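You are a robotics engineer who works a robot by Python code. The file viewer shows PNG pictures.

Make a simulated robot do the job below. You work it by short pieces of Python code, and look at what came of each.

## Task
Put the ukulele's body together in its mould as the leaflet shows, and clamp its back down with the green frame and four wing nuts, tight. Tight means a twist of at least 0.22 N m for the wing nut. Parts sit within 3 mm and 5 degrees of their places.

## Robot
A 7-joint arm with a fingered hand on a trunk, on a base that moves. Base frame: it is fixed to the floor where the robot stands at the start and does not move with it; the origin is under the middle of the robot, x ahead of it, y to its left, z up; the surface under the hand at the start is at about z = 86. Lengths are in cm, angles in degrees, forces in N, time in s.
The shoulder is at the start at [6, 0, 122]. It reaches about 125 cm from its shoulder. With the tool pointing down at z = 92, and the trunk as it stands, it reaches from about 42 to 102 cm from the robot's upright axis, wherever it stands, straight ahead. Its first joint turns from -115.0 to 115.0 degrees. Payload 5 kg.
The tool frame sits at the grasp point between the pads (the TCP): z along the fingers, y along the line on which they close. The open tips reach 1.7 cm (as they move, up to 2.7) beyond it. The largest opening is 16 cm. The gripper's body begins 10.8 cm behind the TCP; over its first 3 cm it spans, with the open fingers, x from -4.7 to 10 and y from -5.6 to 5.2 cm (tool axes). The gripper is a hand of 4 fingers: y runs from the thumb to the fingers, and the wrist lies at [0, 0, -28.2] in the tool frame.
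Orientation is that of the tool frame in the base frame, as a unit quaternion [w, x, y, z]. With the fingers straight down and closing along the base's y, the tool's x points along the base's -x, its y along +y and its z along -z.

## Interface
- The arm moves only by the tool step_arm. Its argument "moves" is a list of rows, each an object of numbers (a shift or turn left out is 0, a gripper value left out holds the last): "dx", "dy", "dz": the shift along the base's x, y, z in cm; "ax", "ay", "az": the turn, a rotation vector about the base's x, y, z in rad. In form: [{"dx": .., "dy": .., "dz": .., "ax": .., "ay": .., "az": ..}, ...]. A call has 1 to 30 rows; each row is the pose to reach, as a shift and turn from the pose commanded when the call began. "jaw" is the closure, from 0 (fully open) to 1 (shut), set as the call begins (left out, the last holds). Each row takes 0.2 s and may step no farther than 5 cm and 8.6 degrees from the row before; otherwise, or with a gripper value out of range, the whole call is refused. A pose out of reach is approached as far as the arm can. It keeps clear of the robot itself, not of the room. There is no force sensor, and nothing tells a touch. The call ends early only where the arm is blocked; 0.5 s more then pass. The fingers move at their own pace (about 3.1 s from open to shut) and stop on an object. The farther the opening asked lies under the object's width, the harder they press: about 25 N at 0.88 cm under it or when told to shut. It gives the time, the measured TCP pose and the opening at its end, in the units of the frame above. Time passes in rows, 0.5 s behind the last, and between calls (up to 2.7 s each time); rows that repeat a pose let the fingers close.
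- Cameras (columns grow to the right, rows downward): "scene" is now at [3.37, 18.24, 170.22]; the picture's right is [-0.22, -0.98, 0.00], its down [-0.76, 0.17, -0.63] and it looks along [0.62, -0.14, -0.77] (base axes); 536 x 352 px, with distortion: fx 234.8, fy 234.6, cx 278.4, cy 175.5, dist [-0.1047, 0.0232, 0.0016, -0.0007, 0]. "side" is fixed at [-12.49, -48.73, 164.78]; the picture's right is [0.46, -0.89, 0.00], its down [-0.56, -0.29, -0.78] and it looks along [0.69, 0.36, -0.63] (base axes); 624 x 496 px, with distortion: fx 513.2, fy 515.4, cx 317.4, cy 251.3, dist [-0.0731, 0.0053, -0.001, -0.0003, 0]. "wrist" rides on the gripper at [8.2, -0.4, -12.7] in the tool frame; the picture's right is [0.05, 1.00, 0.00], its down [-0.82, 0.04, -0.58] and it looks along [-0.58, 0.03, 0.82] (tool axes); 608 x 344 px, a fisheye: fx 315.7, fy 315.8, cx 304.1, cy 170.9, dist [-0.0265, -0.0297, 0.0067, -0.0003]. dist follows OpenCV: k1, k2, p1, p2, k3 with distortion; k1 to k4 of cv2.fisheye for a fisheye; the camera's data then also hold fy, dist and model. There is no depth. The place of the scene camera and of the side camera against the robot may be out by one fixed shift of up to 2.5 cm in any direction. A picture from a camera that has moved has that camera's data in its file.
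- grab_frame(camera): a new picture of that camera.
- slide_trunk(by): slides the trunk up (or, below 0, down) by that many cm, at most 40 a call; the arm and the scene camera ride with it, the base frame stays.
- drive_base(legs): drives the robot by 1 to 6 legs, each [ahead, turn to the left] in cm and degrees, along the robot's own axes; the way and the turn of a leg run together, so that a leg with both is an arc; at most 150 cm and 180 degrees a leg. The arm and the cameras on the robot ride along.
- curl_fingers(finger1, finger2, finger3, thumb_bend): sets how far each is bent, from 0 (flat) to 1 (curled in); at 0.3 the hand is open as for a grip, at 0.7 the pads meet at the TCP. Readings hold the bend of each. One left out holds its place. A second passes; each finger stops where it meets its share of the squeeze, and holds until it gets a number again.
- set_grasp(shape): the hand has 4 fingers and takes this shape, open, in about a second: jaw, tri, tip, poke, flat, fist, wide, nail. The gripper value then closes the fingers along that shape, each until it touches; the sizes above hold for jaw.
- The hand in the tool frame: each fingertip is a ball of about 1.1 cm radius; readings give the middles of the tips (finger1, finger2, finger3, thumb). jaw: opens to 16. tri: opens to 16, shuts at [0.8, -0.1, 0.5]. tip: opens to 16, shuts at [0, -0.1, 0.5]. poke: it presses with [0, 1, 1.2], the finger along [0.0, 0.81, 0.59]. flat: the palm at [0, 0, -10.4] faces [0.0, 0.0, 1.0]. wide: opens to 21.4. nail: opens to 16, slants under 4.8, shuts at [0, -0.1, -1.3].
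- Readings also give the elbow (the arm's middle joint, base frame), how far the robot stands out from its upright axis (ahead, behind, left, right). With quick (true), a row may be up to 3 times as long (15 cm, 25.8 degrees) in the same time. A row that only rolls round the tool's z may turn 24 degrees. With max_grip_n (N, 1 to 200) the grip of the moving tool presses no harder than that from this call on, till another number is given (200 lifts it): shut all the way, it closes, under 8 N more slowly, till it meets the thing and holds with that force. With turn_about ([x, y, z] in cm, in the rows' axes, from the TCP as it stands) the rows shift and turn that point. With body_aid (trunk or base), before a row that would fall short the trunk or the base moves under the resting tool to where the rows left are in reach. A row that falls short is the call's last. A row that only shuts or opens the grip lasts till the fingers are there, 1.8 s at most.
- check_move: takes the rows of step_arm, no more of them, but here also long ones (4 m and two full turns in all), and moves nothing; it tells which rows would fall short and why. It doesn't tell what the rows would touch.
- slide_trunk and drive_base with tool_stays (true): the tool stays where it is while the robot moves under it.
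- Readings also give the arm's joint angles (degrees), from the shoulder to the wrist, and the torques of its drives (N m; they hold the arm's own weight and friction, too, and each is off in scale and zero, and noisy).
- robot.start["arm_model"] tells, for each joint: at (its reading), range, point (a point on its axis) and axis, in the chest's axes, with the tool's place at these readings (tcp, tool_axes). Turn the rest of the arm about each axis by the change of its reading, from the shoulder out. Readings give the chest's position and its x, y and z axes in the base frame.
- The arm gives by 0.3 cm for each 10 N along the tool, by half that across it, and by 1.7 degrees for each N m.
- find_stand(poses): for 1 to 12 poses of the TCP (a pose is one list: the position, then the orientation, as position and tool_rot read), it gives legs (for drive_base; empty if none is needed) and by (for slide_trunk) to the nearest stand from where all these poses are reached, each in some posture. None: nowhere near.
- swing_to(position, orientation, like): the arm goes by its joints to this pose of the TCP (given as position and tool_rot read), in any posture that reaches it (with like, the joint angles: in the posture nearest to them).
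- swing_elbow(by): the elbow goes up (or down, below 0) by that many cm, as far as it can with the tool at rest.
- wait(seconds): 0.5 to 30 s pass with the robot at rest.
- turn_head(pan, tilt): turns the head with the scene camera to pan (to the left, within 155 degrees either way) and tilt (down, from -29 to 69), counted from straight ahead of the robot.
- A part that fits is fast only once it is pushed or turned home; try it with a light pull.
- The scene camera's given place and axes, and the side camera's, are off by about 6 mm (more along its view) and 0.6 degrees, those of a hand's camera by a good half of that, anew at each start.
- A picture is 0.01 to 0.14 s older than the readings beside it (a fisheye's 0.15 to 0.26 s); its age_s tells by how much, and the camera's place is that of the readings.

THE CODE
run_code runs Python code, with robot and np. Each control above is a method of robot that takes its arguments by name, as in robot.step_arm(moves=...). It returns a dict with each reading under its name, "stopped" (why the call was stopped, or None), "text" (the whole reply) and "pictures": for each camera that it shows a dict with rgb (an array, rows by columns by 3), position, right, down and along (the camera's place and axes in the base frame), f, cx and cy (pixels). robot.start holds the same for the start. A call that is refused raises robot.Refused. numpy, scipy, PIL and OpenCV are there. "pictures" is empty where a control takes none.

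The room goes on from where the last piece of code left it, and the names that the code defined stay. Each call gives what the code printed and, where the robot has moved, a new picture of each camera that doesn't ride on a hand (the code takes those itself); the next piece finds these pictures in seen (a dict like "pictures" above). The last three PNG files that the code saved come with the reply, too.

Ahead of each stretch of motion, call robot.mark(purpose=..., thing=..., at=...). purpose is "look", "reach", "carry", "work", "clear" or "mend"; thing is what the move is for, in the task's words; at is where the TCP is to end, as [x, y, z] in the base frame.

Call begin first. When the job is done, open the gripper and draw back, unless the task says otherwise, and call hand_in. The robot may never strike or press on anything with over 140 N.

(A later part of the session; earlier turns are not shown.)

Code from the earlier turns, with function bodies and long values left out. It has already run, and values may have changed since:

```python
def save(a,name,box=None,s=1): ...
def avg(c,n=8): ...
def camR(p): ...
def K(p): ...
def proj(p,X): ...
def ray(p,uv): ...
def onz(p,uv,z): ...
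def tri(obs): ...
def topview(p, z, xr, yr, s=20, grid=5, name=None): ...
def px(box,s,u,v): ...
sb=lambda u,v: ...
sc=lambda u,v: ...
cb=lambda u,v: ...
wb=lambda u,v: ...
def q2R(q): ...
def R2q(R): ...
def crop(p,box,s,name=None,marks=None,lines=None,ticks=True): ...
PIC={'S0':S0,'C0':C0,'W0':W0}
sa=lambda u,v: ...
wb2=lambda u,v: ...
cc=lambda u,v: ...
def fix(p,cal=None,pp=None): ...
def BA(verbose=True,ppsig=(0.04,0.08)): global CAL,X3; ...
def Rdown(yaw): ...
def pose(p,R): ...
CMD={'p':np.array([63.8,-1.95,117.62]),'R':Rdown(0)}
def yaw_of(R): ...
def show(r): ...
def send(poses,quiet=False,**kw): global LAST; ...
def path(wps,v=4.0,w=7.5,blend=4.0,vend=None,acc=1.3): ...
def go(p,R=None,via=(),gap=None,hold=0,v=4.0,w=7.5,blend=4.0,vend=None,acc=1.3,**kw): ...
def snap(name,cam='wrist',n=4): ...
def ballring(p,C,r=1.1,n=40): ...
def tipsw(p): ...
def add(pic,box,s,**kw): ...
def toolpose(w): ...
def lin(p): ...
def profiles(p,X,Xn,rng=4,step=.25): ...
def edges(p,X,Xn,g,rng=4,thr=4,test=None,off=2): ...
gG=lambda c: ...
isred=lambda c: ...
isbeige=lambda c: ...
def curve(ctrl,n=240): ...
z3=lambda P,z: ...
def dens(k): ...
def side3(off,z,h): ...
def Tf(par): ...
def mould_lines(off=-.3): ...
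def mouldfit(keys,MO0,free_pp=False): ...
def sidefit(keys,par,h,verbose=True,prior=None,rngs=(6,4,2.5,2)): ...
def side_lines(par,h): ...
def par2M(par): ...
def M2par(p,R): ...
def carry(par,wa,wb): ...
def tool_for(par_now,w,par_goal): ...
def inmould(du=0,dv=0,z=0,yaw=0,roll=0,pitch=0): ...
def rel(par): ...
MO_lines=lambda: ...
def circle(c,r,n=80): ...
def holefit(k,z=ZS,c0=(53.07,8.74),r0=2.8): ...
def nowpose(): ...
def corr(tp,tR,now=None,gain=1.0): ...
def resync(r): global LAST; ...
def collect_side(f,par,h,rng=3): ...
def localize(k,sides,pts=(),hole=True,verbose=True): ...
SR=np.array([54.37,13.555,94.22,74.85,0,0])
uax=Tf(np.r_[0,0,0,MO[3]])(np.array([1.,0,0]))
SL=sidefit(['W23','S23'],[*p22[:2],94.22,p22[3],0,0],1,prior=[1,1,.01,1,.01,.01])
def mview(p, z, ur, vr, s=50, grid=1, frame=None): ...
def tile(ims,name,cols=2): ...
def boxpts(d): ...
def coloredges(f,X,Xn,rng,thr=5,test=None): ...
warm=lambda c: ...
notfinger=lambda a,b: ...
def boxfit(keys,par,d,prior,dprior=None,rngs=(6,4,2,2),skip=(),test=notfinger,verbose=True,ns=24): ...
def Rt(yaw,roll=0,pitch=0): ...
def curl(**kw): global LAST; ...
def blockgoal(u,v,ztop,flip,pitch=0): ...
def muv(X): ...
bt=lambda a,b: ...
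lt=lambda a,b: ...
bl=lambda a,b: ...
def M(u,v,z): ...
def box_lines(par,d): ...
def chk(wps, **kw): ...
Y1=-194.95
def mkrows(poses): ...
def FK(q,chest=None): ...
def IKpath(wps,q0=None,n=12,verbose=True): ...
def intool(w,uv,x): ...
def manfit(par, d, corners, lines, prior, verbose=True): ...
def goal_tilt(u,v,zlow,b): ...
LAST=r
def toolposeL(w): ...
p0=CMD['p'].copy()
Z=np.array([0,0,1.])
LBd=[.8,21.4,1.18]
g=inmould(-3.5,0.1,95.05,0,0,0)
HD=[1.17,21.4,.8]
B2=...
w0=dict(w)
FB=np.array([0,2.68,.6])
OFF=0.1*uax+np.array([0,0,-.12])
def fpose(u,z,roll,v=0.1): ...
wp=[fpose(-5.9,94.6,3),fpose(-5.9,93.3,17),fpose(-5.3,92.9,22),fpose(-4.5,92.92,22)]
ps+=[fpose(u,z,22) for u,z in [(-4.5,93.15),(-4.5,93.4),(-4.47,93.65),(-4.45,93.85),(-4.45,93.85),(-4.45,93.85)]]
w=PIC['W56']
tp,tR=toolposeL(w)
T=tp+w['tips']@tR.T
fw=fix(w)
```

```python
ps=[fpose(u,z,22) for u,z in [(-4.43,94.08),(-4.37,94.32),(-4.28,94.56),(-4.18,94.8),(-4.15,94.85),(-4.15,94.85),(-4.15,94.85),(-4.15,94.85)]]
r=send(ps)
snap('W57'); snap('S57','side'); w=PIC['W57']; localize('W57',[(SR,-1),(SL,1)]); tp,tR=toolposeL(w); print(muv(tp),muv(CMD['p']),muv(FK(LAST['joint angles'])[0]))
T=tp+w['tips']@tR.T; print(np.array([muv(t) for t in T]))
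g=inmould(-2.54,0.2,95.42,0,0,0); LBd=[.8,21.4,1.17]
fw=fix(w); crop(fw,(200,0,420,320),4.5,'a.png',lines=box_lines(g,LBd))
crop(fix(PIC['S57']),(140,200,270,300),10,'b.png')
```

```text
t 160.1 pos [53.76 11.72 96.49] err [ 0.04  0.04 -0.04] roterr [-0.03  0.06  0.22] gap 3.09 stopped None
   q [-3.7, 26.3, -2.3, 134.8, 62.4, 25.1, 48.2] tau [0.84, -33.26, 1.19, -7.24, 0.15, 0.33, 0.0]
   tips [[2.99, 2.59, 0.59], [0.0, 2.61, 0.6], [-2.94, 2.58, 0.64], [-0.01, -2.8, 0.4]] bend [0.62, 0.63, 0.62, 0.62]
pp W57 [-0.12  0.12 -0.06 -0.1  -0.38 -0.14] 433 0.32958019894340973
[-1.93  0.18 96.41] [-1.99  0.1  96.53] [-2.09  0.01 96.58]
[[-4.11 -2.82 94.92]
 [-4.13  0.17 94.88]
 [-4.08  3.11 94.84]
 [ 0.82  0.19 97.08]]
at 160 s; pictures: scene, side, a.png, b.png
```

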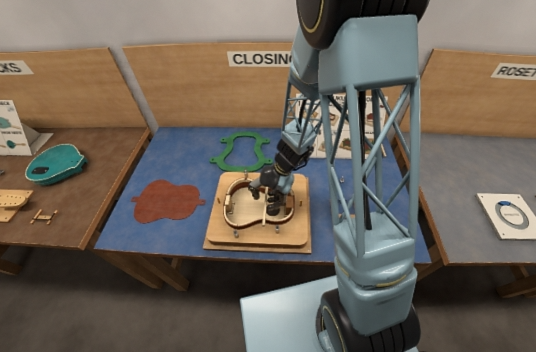

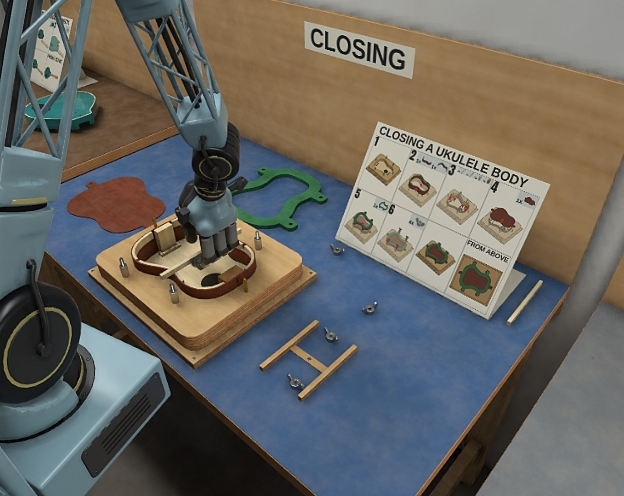

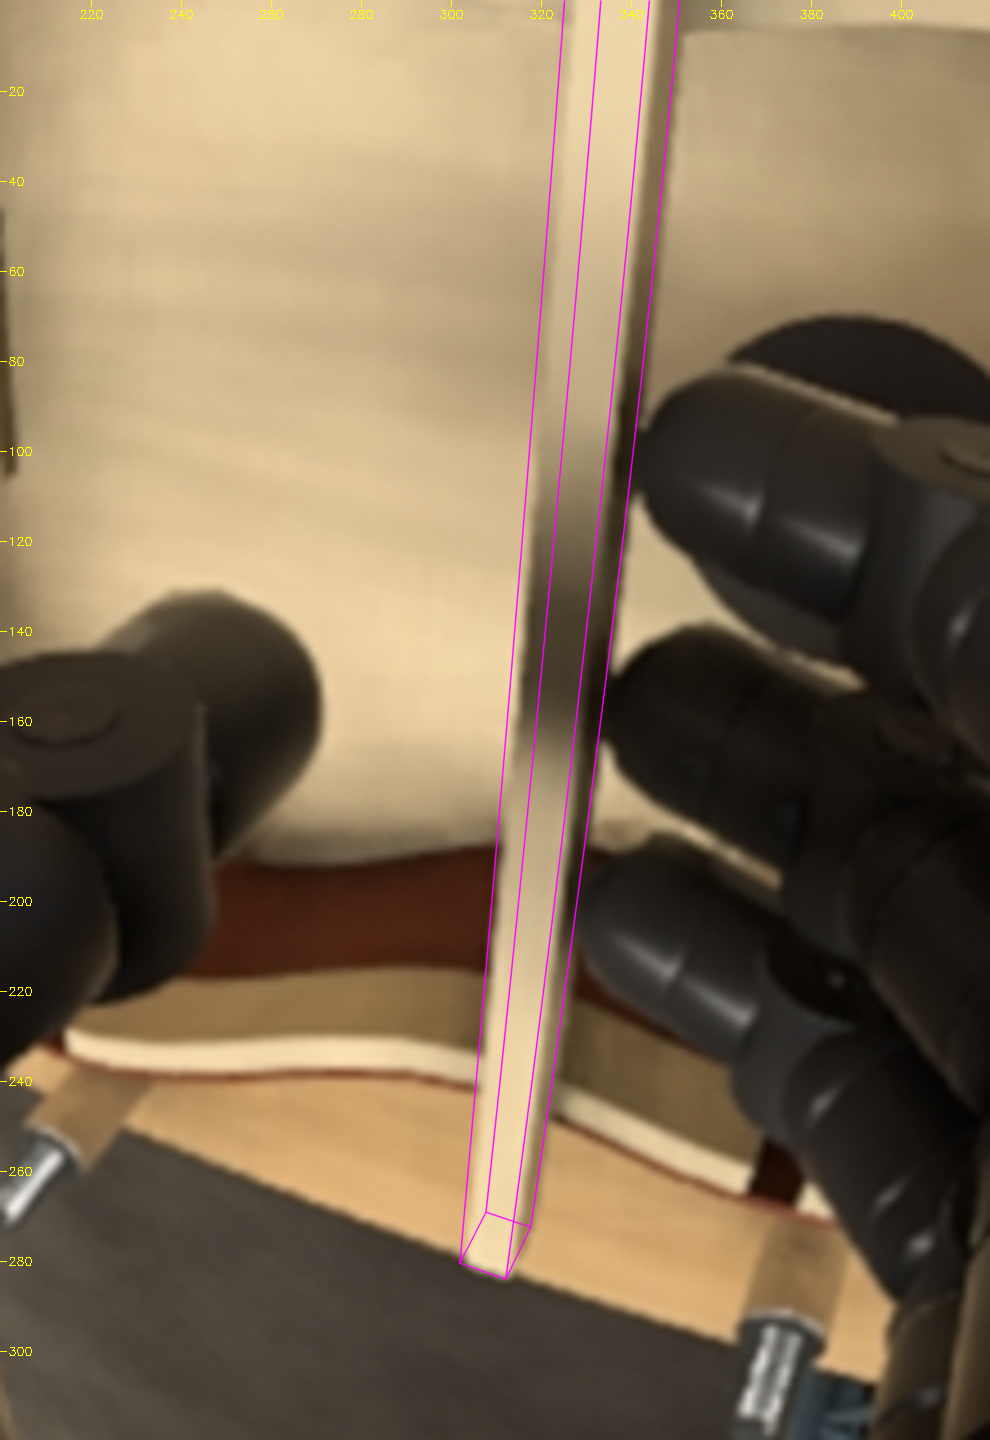

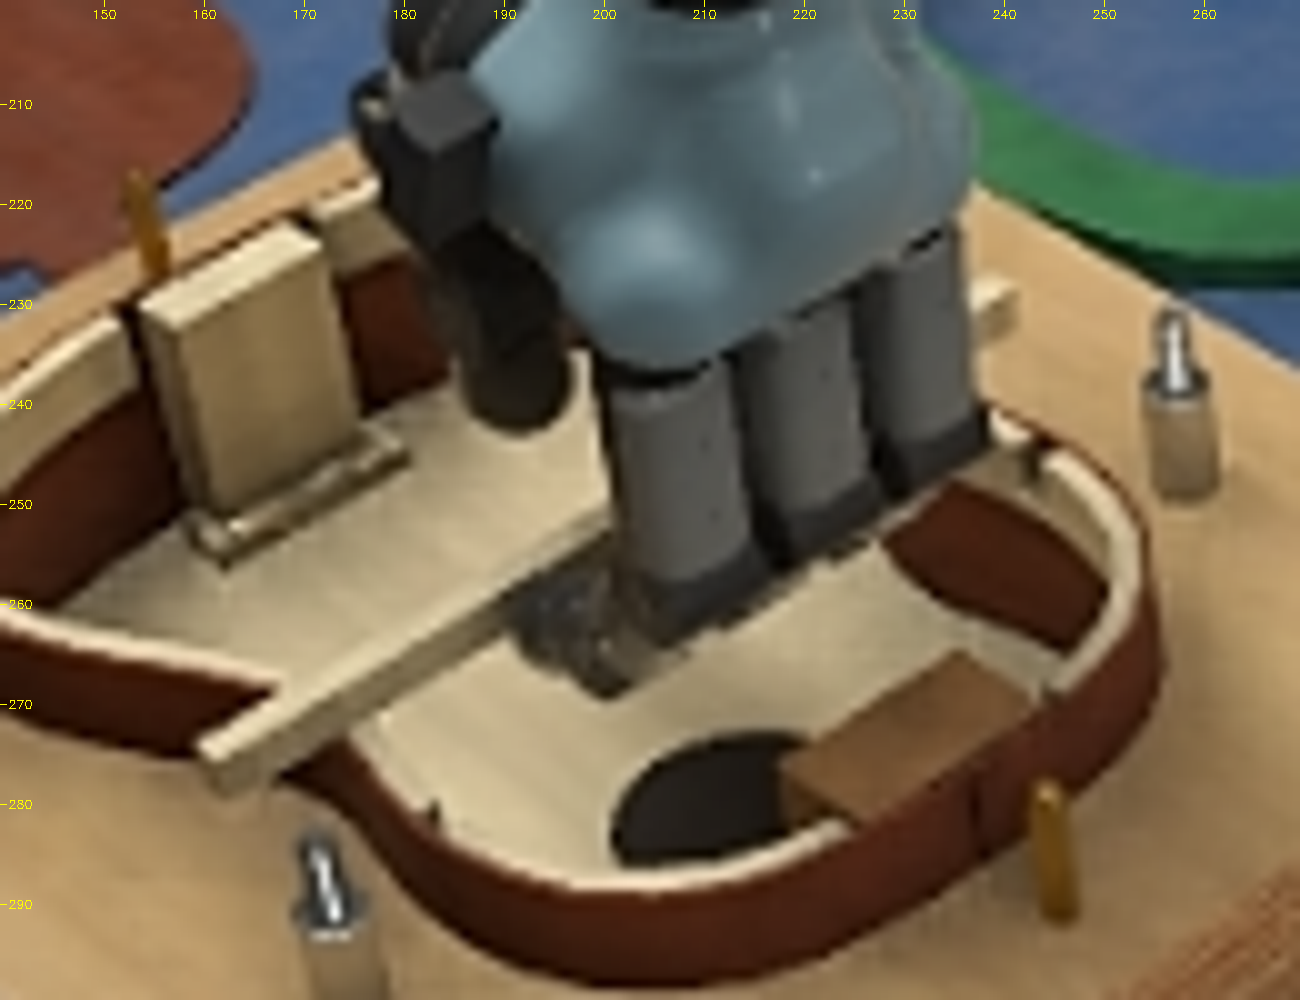

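```python
B3,d1=boxfit(['W57','S57'],g,LBd,[.5,.5,.01,1,.01,.01],rngs=(3,2,2),test=lambda a,b:(a.max(-1)>40)&(b.max(-1)>40),ns=40); print(rel(B3))
robot.mark(purpose="reach",thing="long brace",at=M(-2.75,0.1,95.5).tolist())
ub=rel(B3)[0]
r=go(M(ub-.1-.07,0.1,95.5),Rt(Y1,-4),via=[fpose(-4.7,94.9,12)],v=1,w=6,blend=.3)
r=send([(CMD['p'],CMD['R'])],jaw=1.0,max_grip_n=12)
r=send([(CMD['p'],CMD['R'])]*2)
snap('W58'); snap('S58','side'); w=PIC['W58']; localize('W58',[(SR,-1),(SL,1)]); tp,tR=toolposeL(w); print(muv(tp),muv(CMD['p']),muv(FK(LAST['joint angles'])[0]))
T=tp+w['tips']@tR.T; print(np.array([muv(t) for t in T]))
fw=fix(w); crop(fw,(200,0,420,320),4.5,'a.png',lines=box_lines(B3,LBd))
crop(fix(PIC['S58']),(140,200,270,300),10,'b.png',lines=box_lines(B3,LBd))
```

```text
['W57', 'S57'] [53.474, 11.1, 95.415, 74.811, -0.001, -0.0, 0.8, 21.4, 1.17] [('W57', 0, 1, 35, -0.5), ('W57', 2, 3, 30, 0.2), ('W57', 3, 0, 40, 0.0), ('W57', 6, 7, 25, -0.2), ('W57', 3, 7, 29, 1.0), ('S57', 0, 1, 24, -0.1), ('S57', 1, 2, 31, 0.0), ('S57', 2, 3, 26, -0.1), ('S57', 3, 0, 40, 0.1), ('S57', 6, 7, 22, -0.1), ('S57', 7, 4, 40, 0.1), ('S57', 0, 4, 27, 0.3), ('S57', 2, 6, 40, 0.3), ('S57', 3, 7, 12, -0.8)]
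[-2.61  0.18  3.65 -0.24 -0.   -0.  ]
t 161.8 pos [53.68 10.88 95.48] err [ 0.17 -0.03 -0.02] roterr [-0.04  0.06  0.  ] gap 3.09 stopped None
   q [-35.6, 30.4, -24.3, 128.3, 19.3, 27.0, 101.8] tau [1.7, -34.78, -2.5, -8.05, -0.21, -0.06, -0.1]
   tips [[2.99, 2.59, 0.59], [0.0, 2.61, 0.6], [-2.94, 2.58, 0.64], [-0.01, -2.8, 0.4]] bend [0.62, 0.63, 0.62, 0.62]
t 163.5 pos [53.65 10.92 95.5 ] err [0.14 0.01 0.  ] roterr [-0.04  0.06  0.12] gap 0.28 stopped None
   q [-35.8, 30.4, -24.4, 128.3, 19.2, 27.0, 101.9] tau [0.62, -34.82, -2.96, -8.07, -0.15, 0.0, -0.01]
   tips [[3.05, 1.16, 0.74], [-0.03, 1.28, 0.61], [-3.07, 1.07, 0.62], [0.07, -1.61, 0.31]] bend [0.69, 0.69, 0.69, 0.69]
t 164.0 pos [53.65 10.91 95.48] err [ 0.14 -0.   -0.02] roterr [-0.04  0.06  0.  ] gap 0.2 stopped None
   q [-35.8, 30.4, -24.4, 128.3, 19.2, 27.0, 101.9] tau [0.68, -34.41, -2.95, -8.39, -0.2, -0.01, -0.07]
   tips [[3.05, 1.16, 0.74], [0.0, 1.17, 0.64], [-3.07, 1.07, 0.62], [-0.08, -1.48, 0.38]] bend [0.69, 0.69, 0.69, 0.69]
pp W58 [-0.01  0.04 -0.07 -0.28 -0.42  0.  ] 463 0.33288741169840164
[-2.73  0.15 95.28] [-2.78  0.1  95.5 ] [-2.84  0.04 95.43]
[[-3.94 -2.91 94.65]
 [-3.94  0.14 94.73]
 [-3.85  3.21 94.73]
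 [-1.28  0.23 94.79]]
at 164 s; pictures: scene, side, a.png, b.png
```

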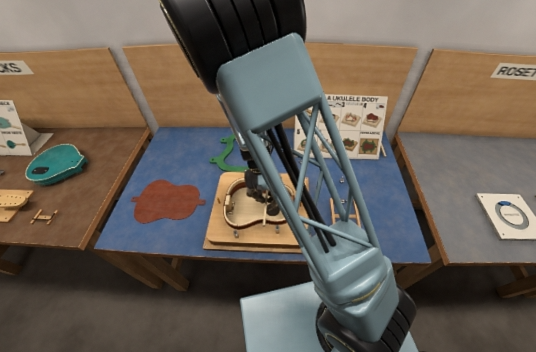

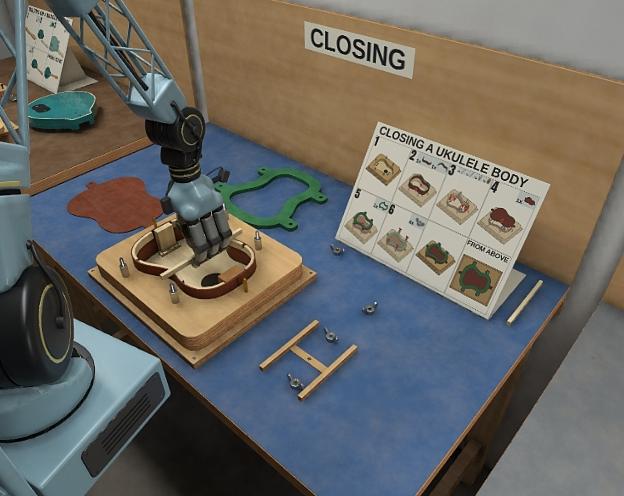

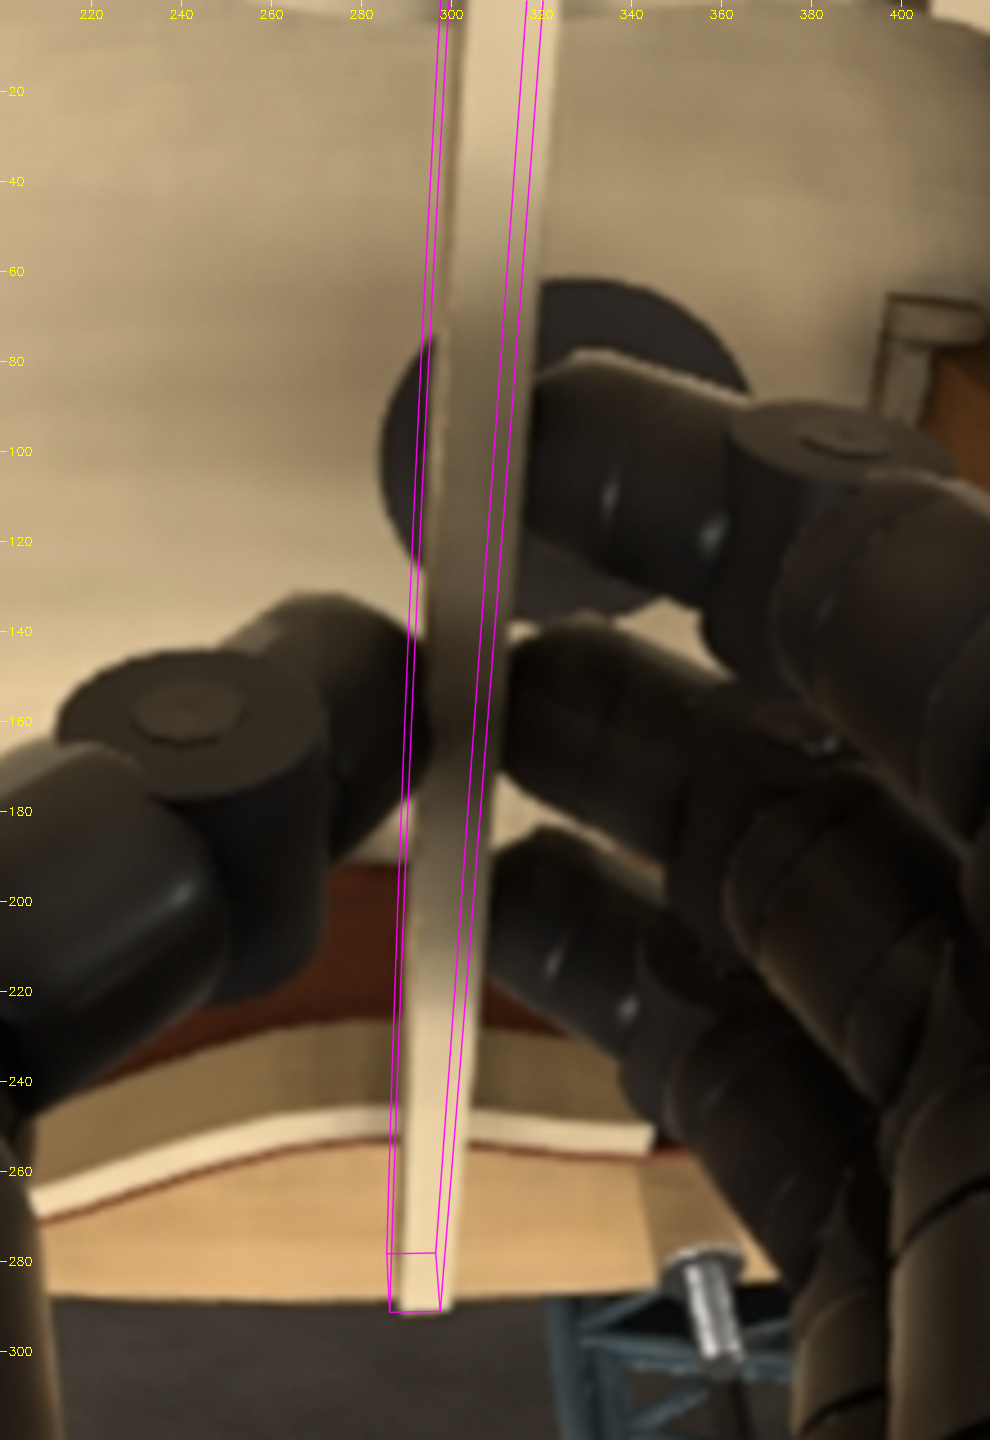

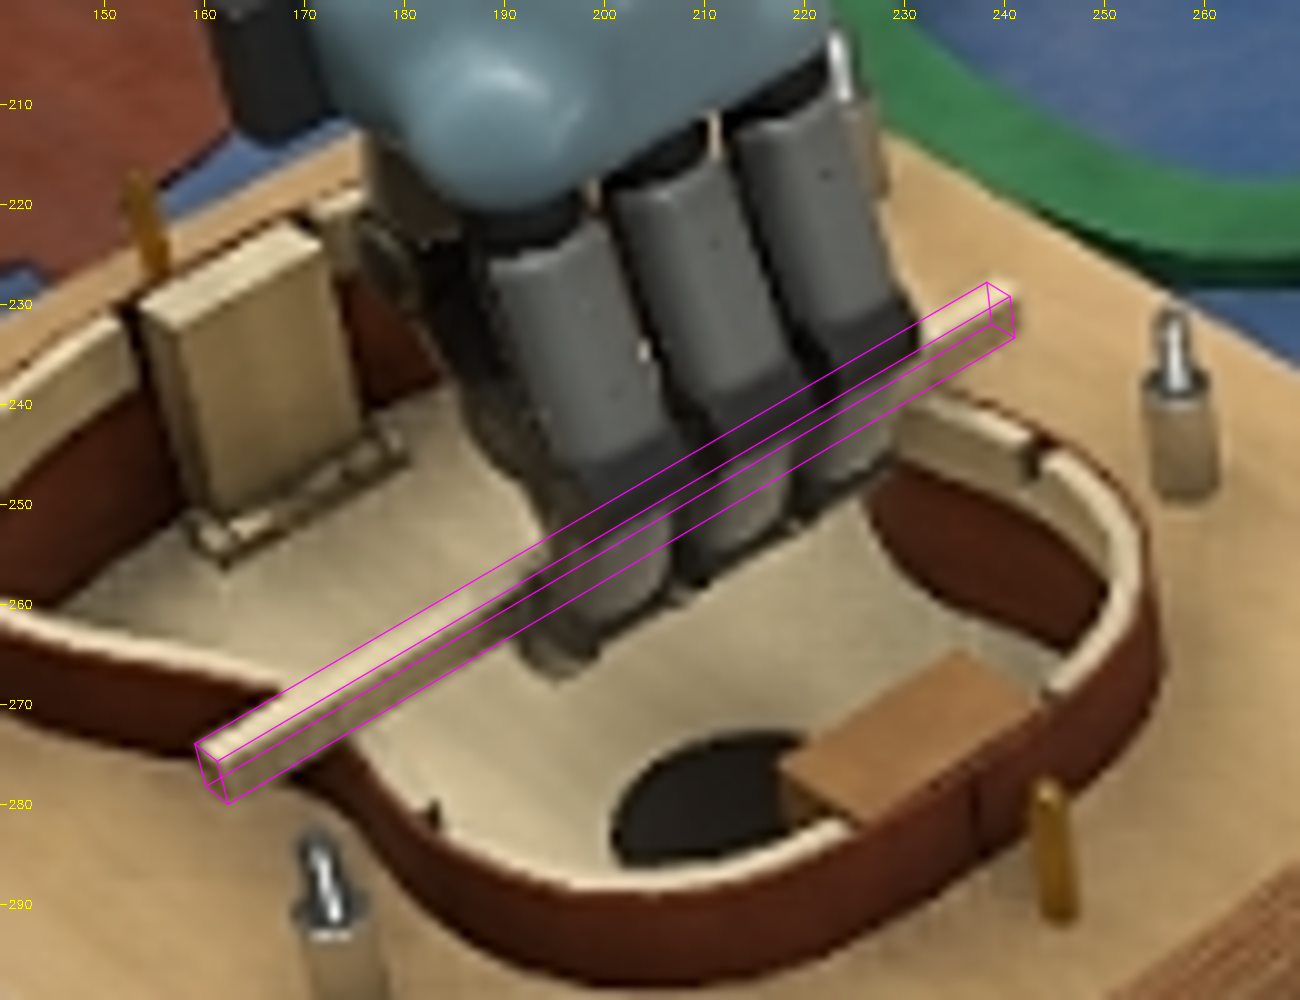

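```python
robot.mark(purpose="carry",thing="long brace",at=M(6.45,0,94.4).tolist())
r=go(M(4.7,0.0,96.1),None,via=[(CMD['p']+[0,0,.6],None)],v=2.5,blend=.5,hold=2)
snap('W59'); snap('S59','side'); w=PIC['W59']; localize('W59',[(SR,-1),(SL,1)]); tp,tR=toolposeL(w); print(muv(tp),muv(CMD['p']),muv(FK(LAST['joint angles'])[0]))
g=B3.copy(); g[:3]=M(4.7,0.1,96.02)
anyT=lambda a,b:(a.max(-1)>40)&(b.max(-1)>40)
B4,d1=boxfit(['W59','S59'],g,LBd,[.5,.3,.1,1,1,3],rngs=(4,3,2,2),test=anyT,ns=40); print(rel(B4))
fw=fix(w); crop(fw,(200,0,420,320),4.5,'a.png',lines=box_lines(B4,LBd))
crop(fw,(230,245,320,305),16,'b.png',lines=box_lines(B4,LBd)+side_lines(SR,-1)[:2]+side_lines(SL,1)[:2])
crop(fix(PIC['S59']),(110,200,240,300),10,'c.png',lines=box_lines(B4,LBd))
```

```text
t 165.8 pos [55.55 18.13 95.93] err [ 0.01  0.01 -0.17] roterr [-0.15  0.08  0.12] gap 0.2 stopped None
   q [-42.6, 32.6, -25.0, 122.4, 19.4, 31.5, 109.1] tau [0.46, -37.06, -2.81, -9.91, 0.07, -0.22, -0.02]
   tips [[3.05, 1.16, 0.74], [0.0, 1.17, 0.64], [-3.07, 1.07, 0.62], [-0.08, -1.48, 0.38]] bend [0.69, 0.69, 0.69, 0.69]
pp W59 [ 0.04  0.13 -0.06 -0.41 -0.12 -0.04] 456 0.49964086070737346
[ 4.76  0.05 95.9 ] [ 4.7  0.  96.1] [ 4.66  0.03 96.06]
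['W59', 'S59'] [55.304, 18.191, 95.923, 74.736, 0.274, 0.935, 0.8, 21.4, 1.17] [('W59', 2, 3, 27, -0.0), ('W59', 3, 0, 40, -0.0), ('S59', 0, 1, 31, -0.0), ('S59', 1, 2, 24, -0.1), ('S59', 2, 3, 20, -0.2), ('S59', 3, 0, 40, -0.3), ('S59', 6, 7, 22, -0.1), ('S59', 7, 4, 40, 0.9), ('S59', 0, 4, 13, 0.9), ('S59', 2, 6, 40, 0.4), ('S59', 3, 7, 31, -0.3)]
[ 4.71  0.25  4.15 -0.31  0.27  0.93]
at 166 s; pictures: scene, side, a.png, b.png, c.png
```

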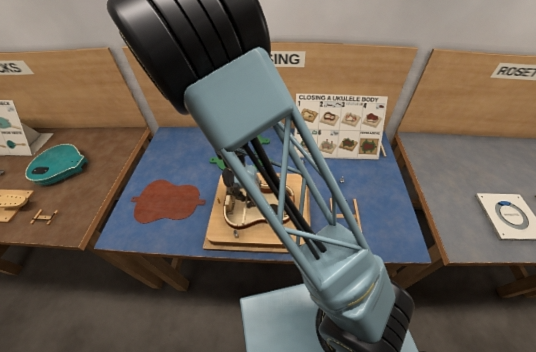

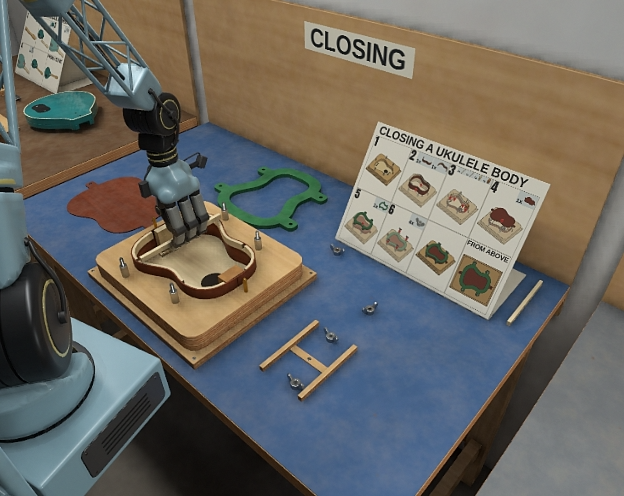

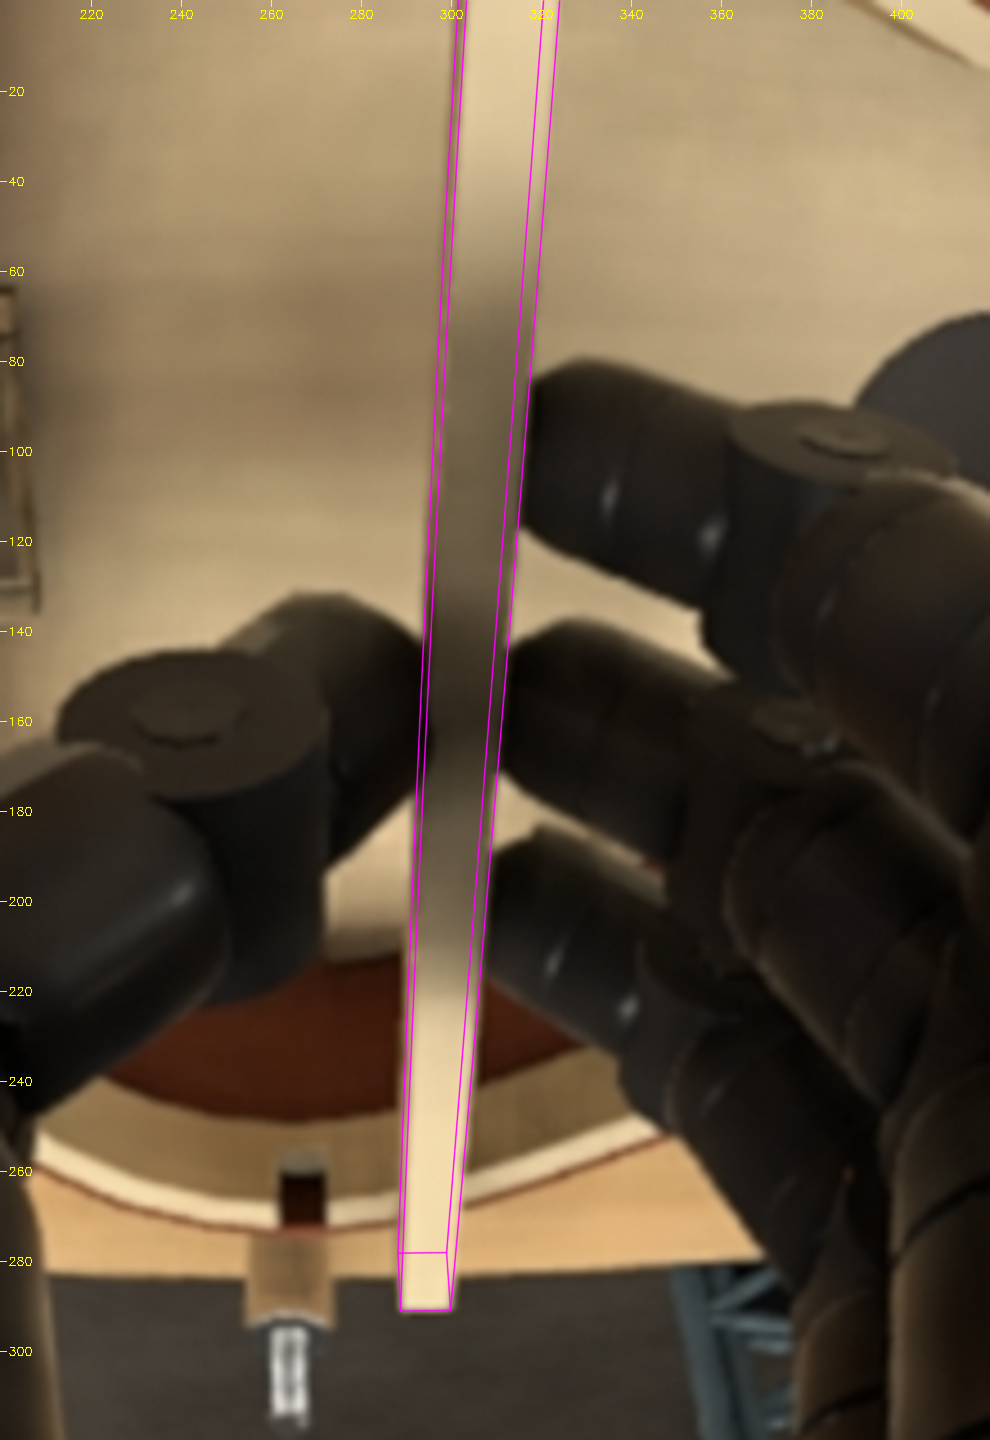

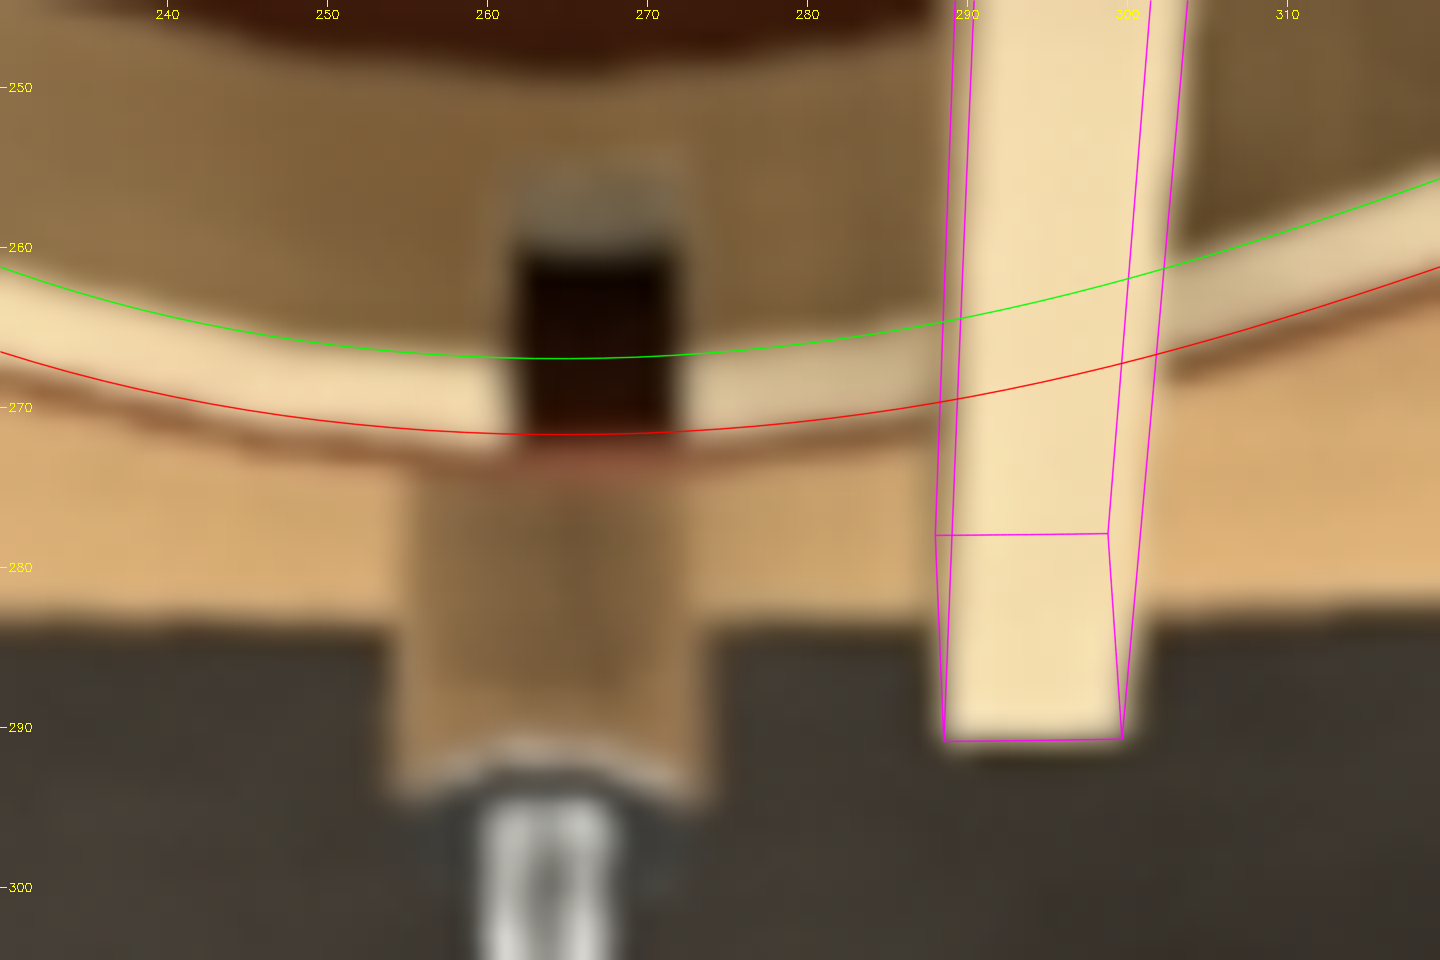

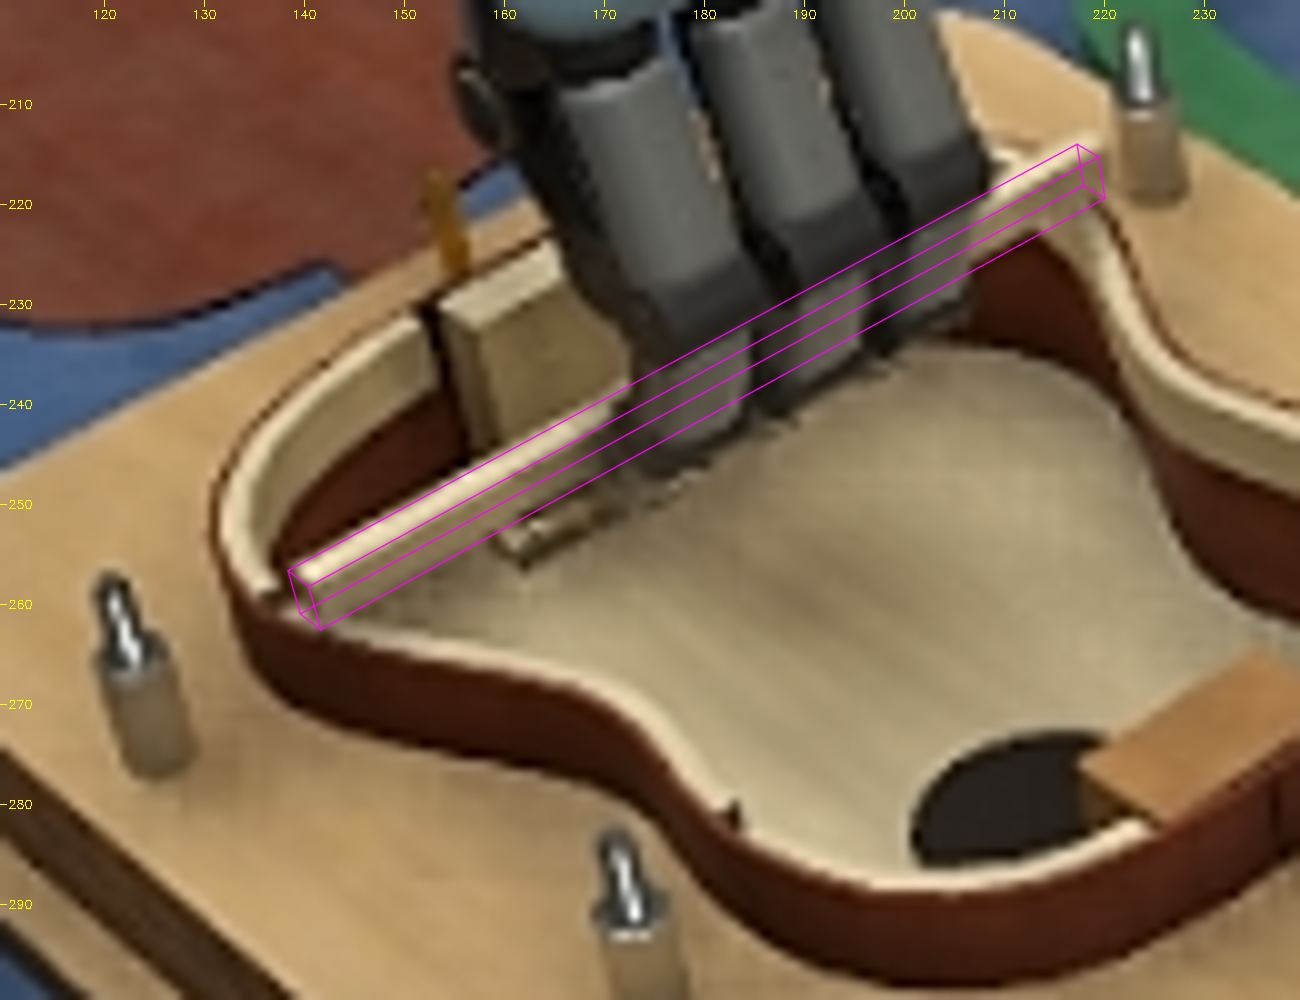

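```python
fw=fix(PIC['W59'])
def linprof(im,row0,row1,c0,c1):
    a=(im[row0:row1,c0:c1].astype(float)/255)**2.2; return a.mean((0,2))
im=PIC['W59']['rgb']
def edge_at(prof,c0,i0,i1):
    lo,hi=prof[i0-c0],prof[i1-c0]; seg=(prof[i0-c0:i1-c0+1]-lo)/(hi-lo); return i1+.5-np.clip(seg,-.1,1.1).sum()
pr=linprof(im,268,271,250,285); e1=edge_at(pr,250,258,265); e2=edge_at(pr,250,269,276); print(e1,e2)
n1=muv(onz(fw,(e1,269.5),94.25)); n2=muv(onz(fw,(e2,269.5),94.25)); print(n1,n2,(n1+n2)/2,n1[0]-n2[0])
pr=linprof(im,286,289,280,310); b1=edge_at(pr,280,284,292); b2=edge_at(pr,280,296,304); print(b1,b2)
zt=Tf(B4)(boxpts(LBd))[0,2]; print(zt)
m1=muv(onz(fw,(b1,287),zt)); m2=muv(onz(fw,(b2,287),zt)); print(m1,m2,(m1+m2)/2,m1[0]-m2[0])
for row in (260.6,267,272.4,274.3): print(row,muv(onz(fw,(267,row),94.25)))
print('brace end',muv(onz(fw,(294,290.9),zt)), 'dv/dz', muv(onz(fw,(294,290.9),zt+.1))-muv(onz(fw,(294,290.9),zt)))
P=Tf(B4)(boxpts(LBd)); print(np.array([muv(p) for p in P]).round(2))
# the same end, as it stood on the sides (height known)
for k,uv,z in [('W58',(294,291.0),95.42),('W53',(299.5,253.3),95.05),('W54',(306,304.8),95.05)]: print(k,muv(onz(fix(PIC[k]),uv,z)))
```

```text
260.7197000403071 272.55867645408006
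[ 7.16 10.57 94.25] [ 6.28 10.58 94.25] [ 6.72 10.58 94.25] 0.8798241003228808
288.80027169960306 299.82169382694815
95.96812448335056
[ 5.16 10.43 95.97] [ 4.38 10.47 95.97] [ 4.77 10.45 95.97] 0.780319011128837
260.6 [ 6.65  9.49 94.25]
267 [ 6.68 10.26 94.25]
272.4 [ 6.7  10.95 94.25]
274.3 [ 6.71 11.19 94.25]
brace end [ 4.77 10.97 95.97] dv/dz [ 0.01 -0.16  0.1 ]
[[  5.17  10.94  95.97]
 [  5.05 -10.46  95.87]
 [  4.25 -10.45  95.88]
 [  4.37  10.95  95.98]
 [  5.15  10.95  94.8 ]
 [  5.03 -10.45  94.7 ]
 [  4.23 -10.45  94.71]
 [  4.35  10.95  94.81]]
W58 [-2.73 10.88 95.42]
W53 [-4.65 10.8  95.05]
W54 [-4.68 10.8  95.05]
at 166 s; pictures: none, as the robot has not moved
```

```python
N={'Ln':M(6.6,10.55,94.25),'Lf':M(6.6,-10.55,94.25),'Sn':M(-6.5,8.1,94.25),'Sf':M(-6.5,-8.1,94.25)}
for k in PIC:
    if k[0]=='W' and int(k[1:])>=18:
        f=fix(PIC[k]); s=''
        for n,X in N.items():
            uv=np.ravel(proj(f,X)); d=np.linalg.norm(X-f['position'])
            if 10<uv[0]<598 and 6<uv[1]<338 and (X-f['position'])@f['along']>0 and d<40: s+=' %s(%d,%d;%d)'%(n,*uv,d)
        if s: print(k,muv(PIC[k]['tcp']).round(0),'pp' in PIC[k],s)
```

```text
W18 [-2.  8. 98.] True  Lf(551,57;27) Sn(292,189;21) Sf(481,193;28)
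W19 [-2.  7. 98.] True  Lf(551,54;26) Sn(281,193;20) Sf(478,194;27)
W20 [-2.  8. 97.] True  Lf(558,59;25) Sn(282,200;20) Sf(482,200;26)
W21 [-2.  7. 95.] True  Lf(574,68;24) Sn(284,219;18) Sf(493,216;25)
W22 [-2.  8. 94.] True  Lf(589,78;23) Sn(287,239;17) Sf(503,230;25)
W23 [ -9.  -2. 106.] True  Sf(383,90;26)
W24 [-26. -19.  96.] False  Sf(594,23;24)
W28 [-11.   1.  96.] True  Sn(161,66;15) Sf(471,88;18)
W29 [-11.   1.  96.] True  Sn(161,66;15) Sf(471,88;18)
W30 [-11.   1.  94.] True  Sn(149,75;13) Sf(490,98;17)
W31 [ -1.  -1. 104.] False  Lf(453,37;25) Sn(183,121;26) Sf(366,165;27)
W35 [ 22. -17. 106.] False  Lf(131,50;29) Sf(39,46;37)
W36 [12. -0. 97.] True  Ln(481,78;19) Lf(115,63;18)
W37 [12.  0. 94.] True  Ln(500,83;18) Lf(93,69;16)
W38 [  2.  -3. 104.] False  Ln(461,118;28) Lf(220,154;27)
W39 [-21.  -5.  99.] False  Lf(582,221;35) Sf(503,193;25)
W40 [-21.  -5.  97.] False  Lf(587,229;34) Sf(508,204;23)
W45 [-26. -18.  92.] False  Sf(59,266;28)
W46 [-26. -17.  86.] False  Sf(24,314;26)
W47 [-26. -17.  86.] False  Sf(22,314;25)
W48 [-27. -17.  86.] False  Sf(22,319;26)
W49 [-26. -17.  97.] False  Sf(74,217;29)
W50 [-4. -2. 96.] False  Sn(290,252;23) Sf(301,21;15)
W51 [-4. -2. 95.] False  Sn(299,255;23) Sf(316,24;15)
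W52 [-4. -2. 95.] False  Sn(302,256;23) Sf(321,24;15)
W53 [-4.  0. 99.] True  Ln(164,237;27) Sn(325,222;23)
W54 [-4.  0. 94.] True  Ln(153,283;24) Sn(336,272;20)
W55 [-3.  0. 95.] True  Ln(172,268;24) Sn(352,253;21)
W56 [-2.  0. 95.] True  Ln(199,235;26) Sn(361,272;20)
W57 [-2.  0. 96.] True  Ln(210,229;26) Sn(370,263;21)
W58 [-3. -0. 95.] True  Ln(169,272;24) Sn(349,252;21)
W59 [ 5. -0. 96.] True  Ln(268,269;23) Sn(440,238;25) Sf(510,26;18)
at 166 s; pictures: none, as the robot has not moved
```

```python
ims=[]
for k in ['W36','W37','W38']:
    f=fix(PIC[k])
    for vr in [(9,12),(-12,-9)]:
        ims.append(mview(f,94.25,(5.2,8.2),vr,150,grid=.5))
tile(ims,'a.png',cols=4)
ims=[]
for k in ['W28','W30','W31']:
    f=fix(PIC[k])
    for vr in [(6.5,9.5),(-9.5,-6.5)]:
        ims.append(mview(f,94.25,(-8,-5),vr,150,grid=.5))
for k in ['W54','W55']: ims.append(mview(fix(PIC[k]),94.25,(-8,-5),(6.5,9.5),150,grid=.5))
tile(ims,'b.png',cols=4)
```

```text
at 166 s; pictures: a.png, b.png
```

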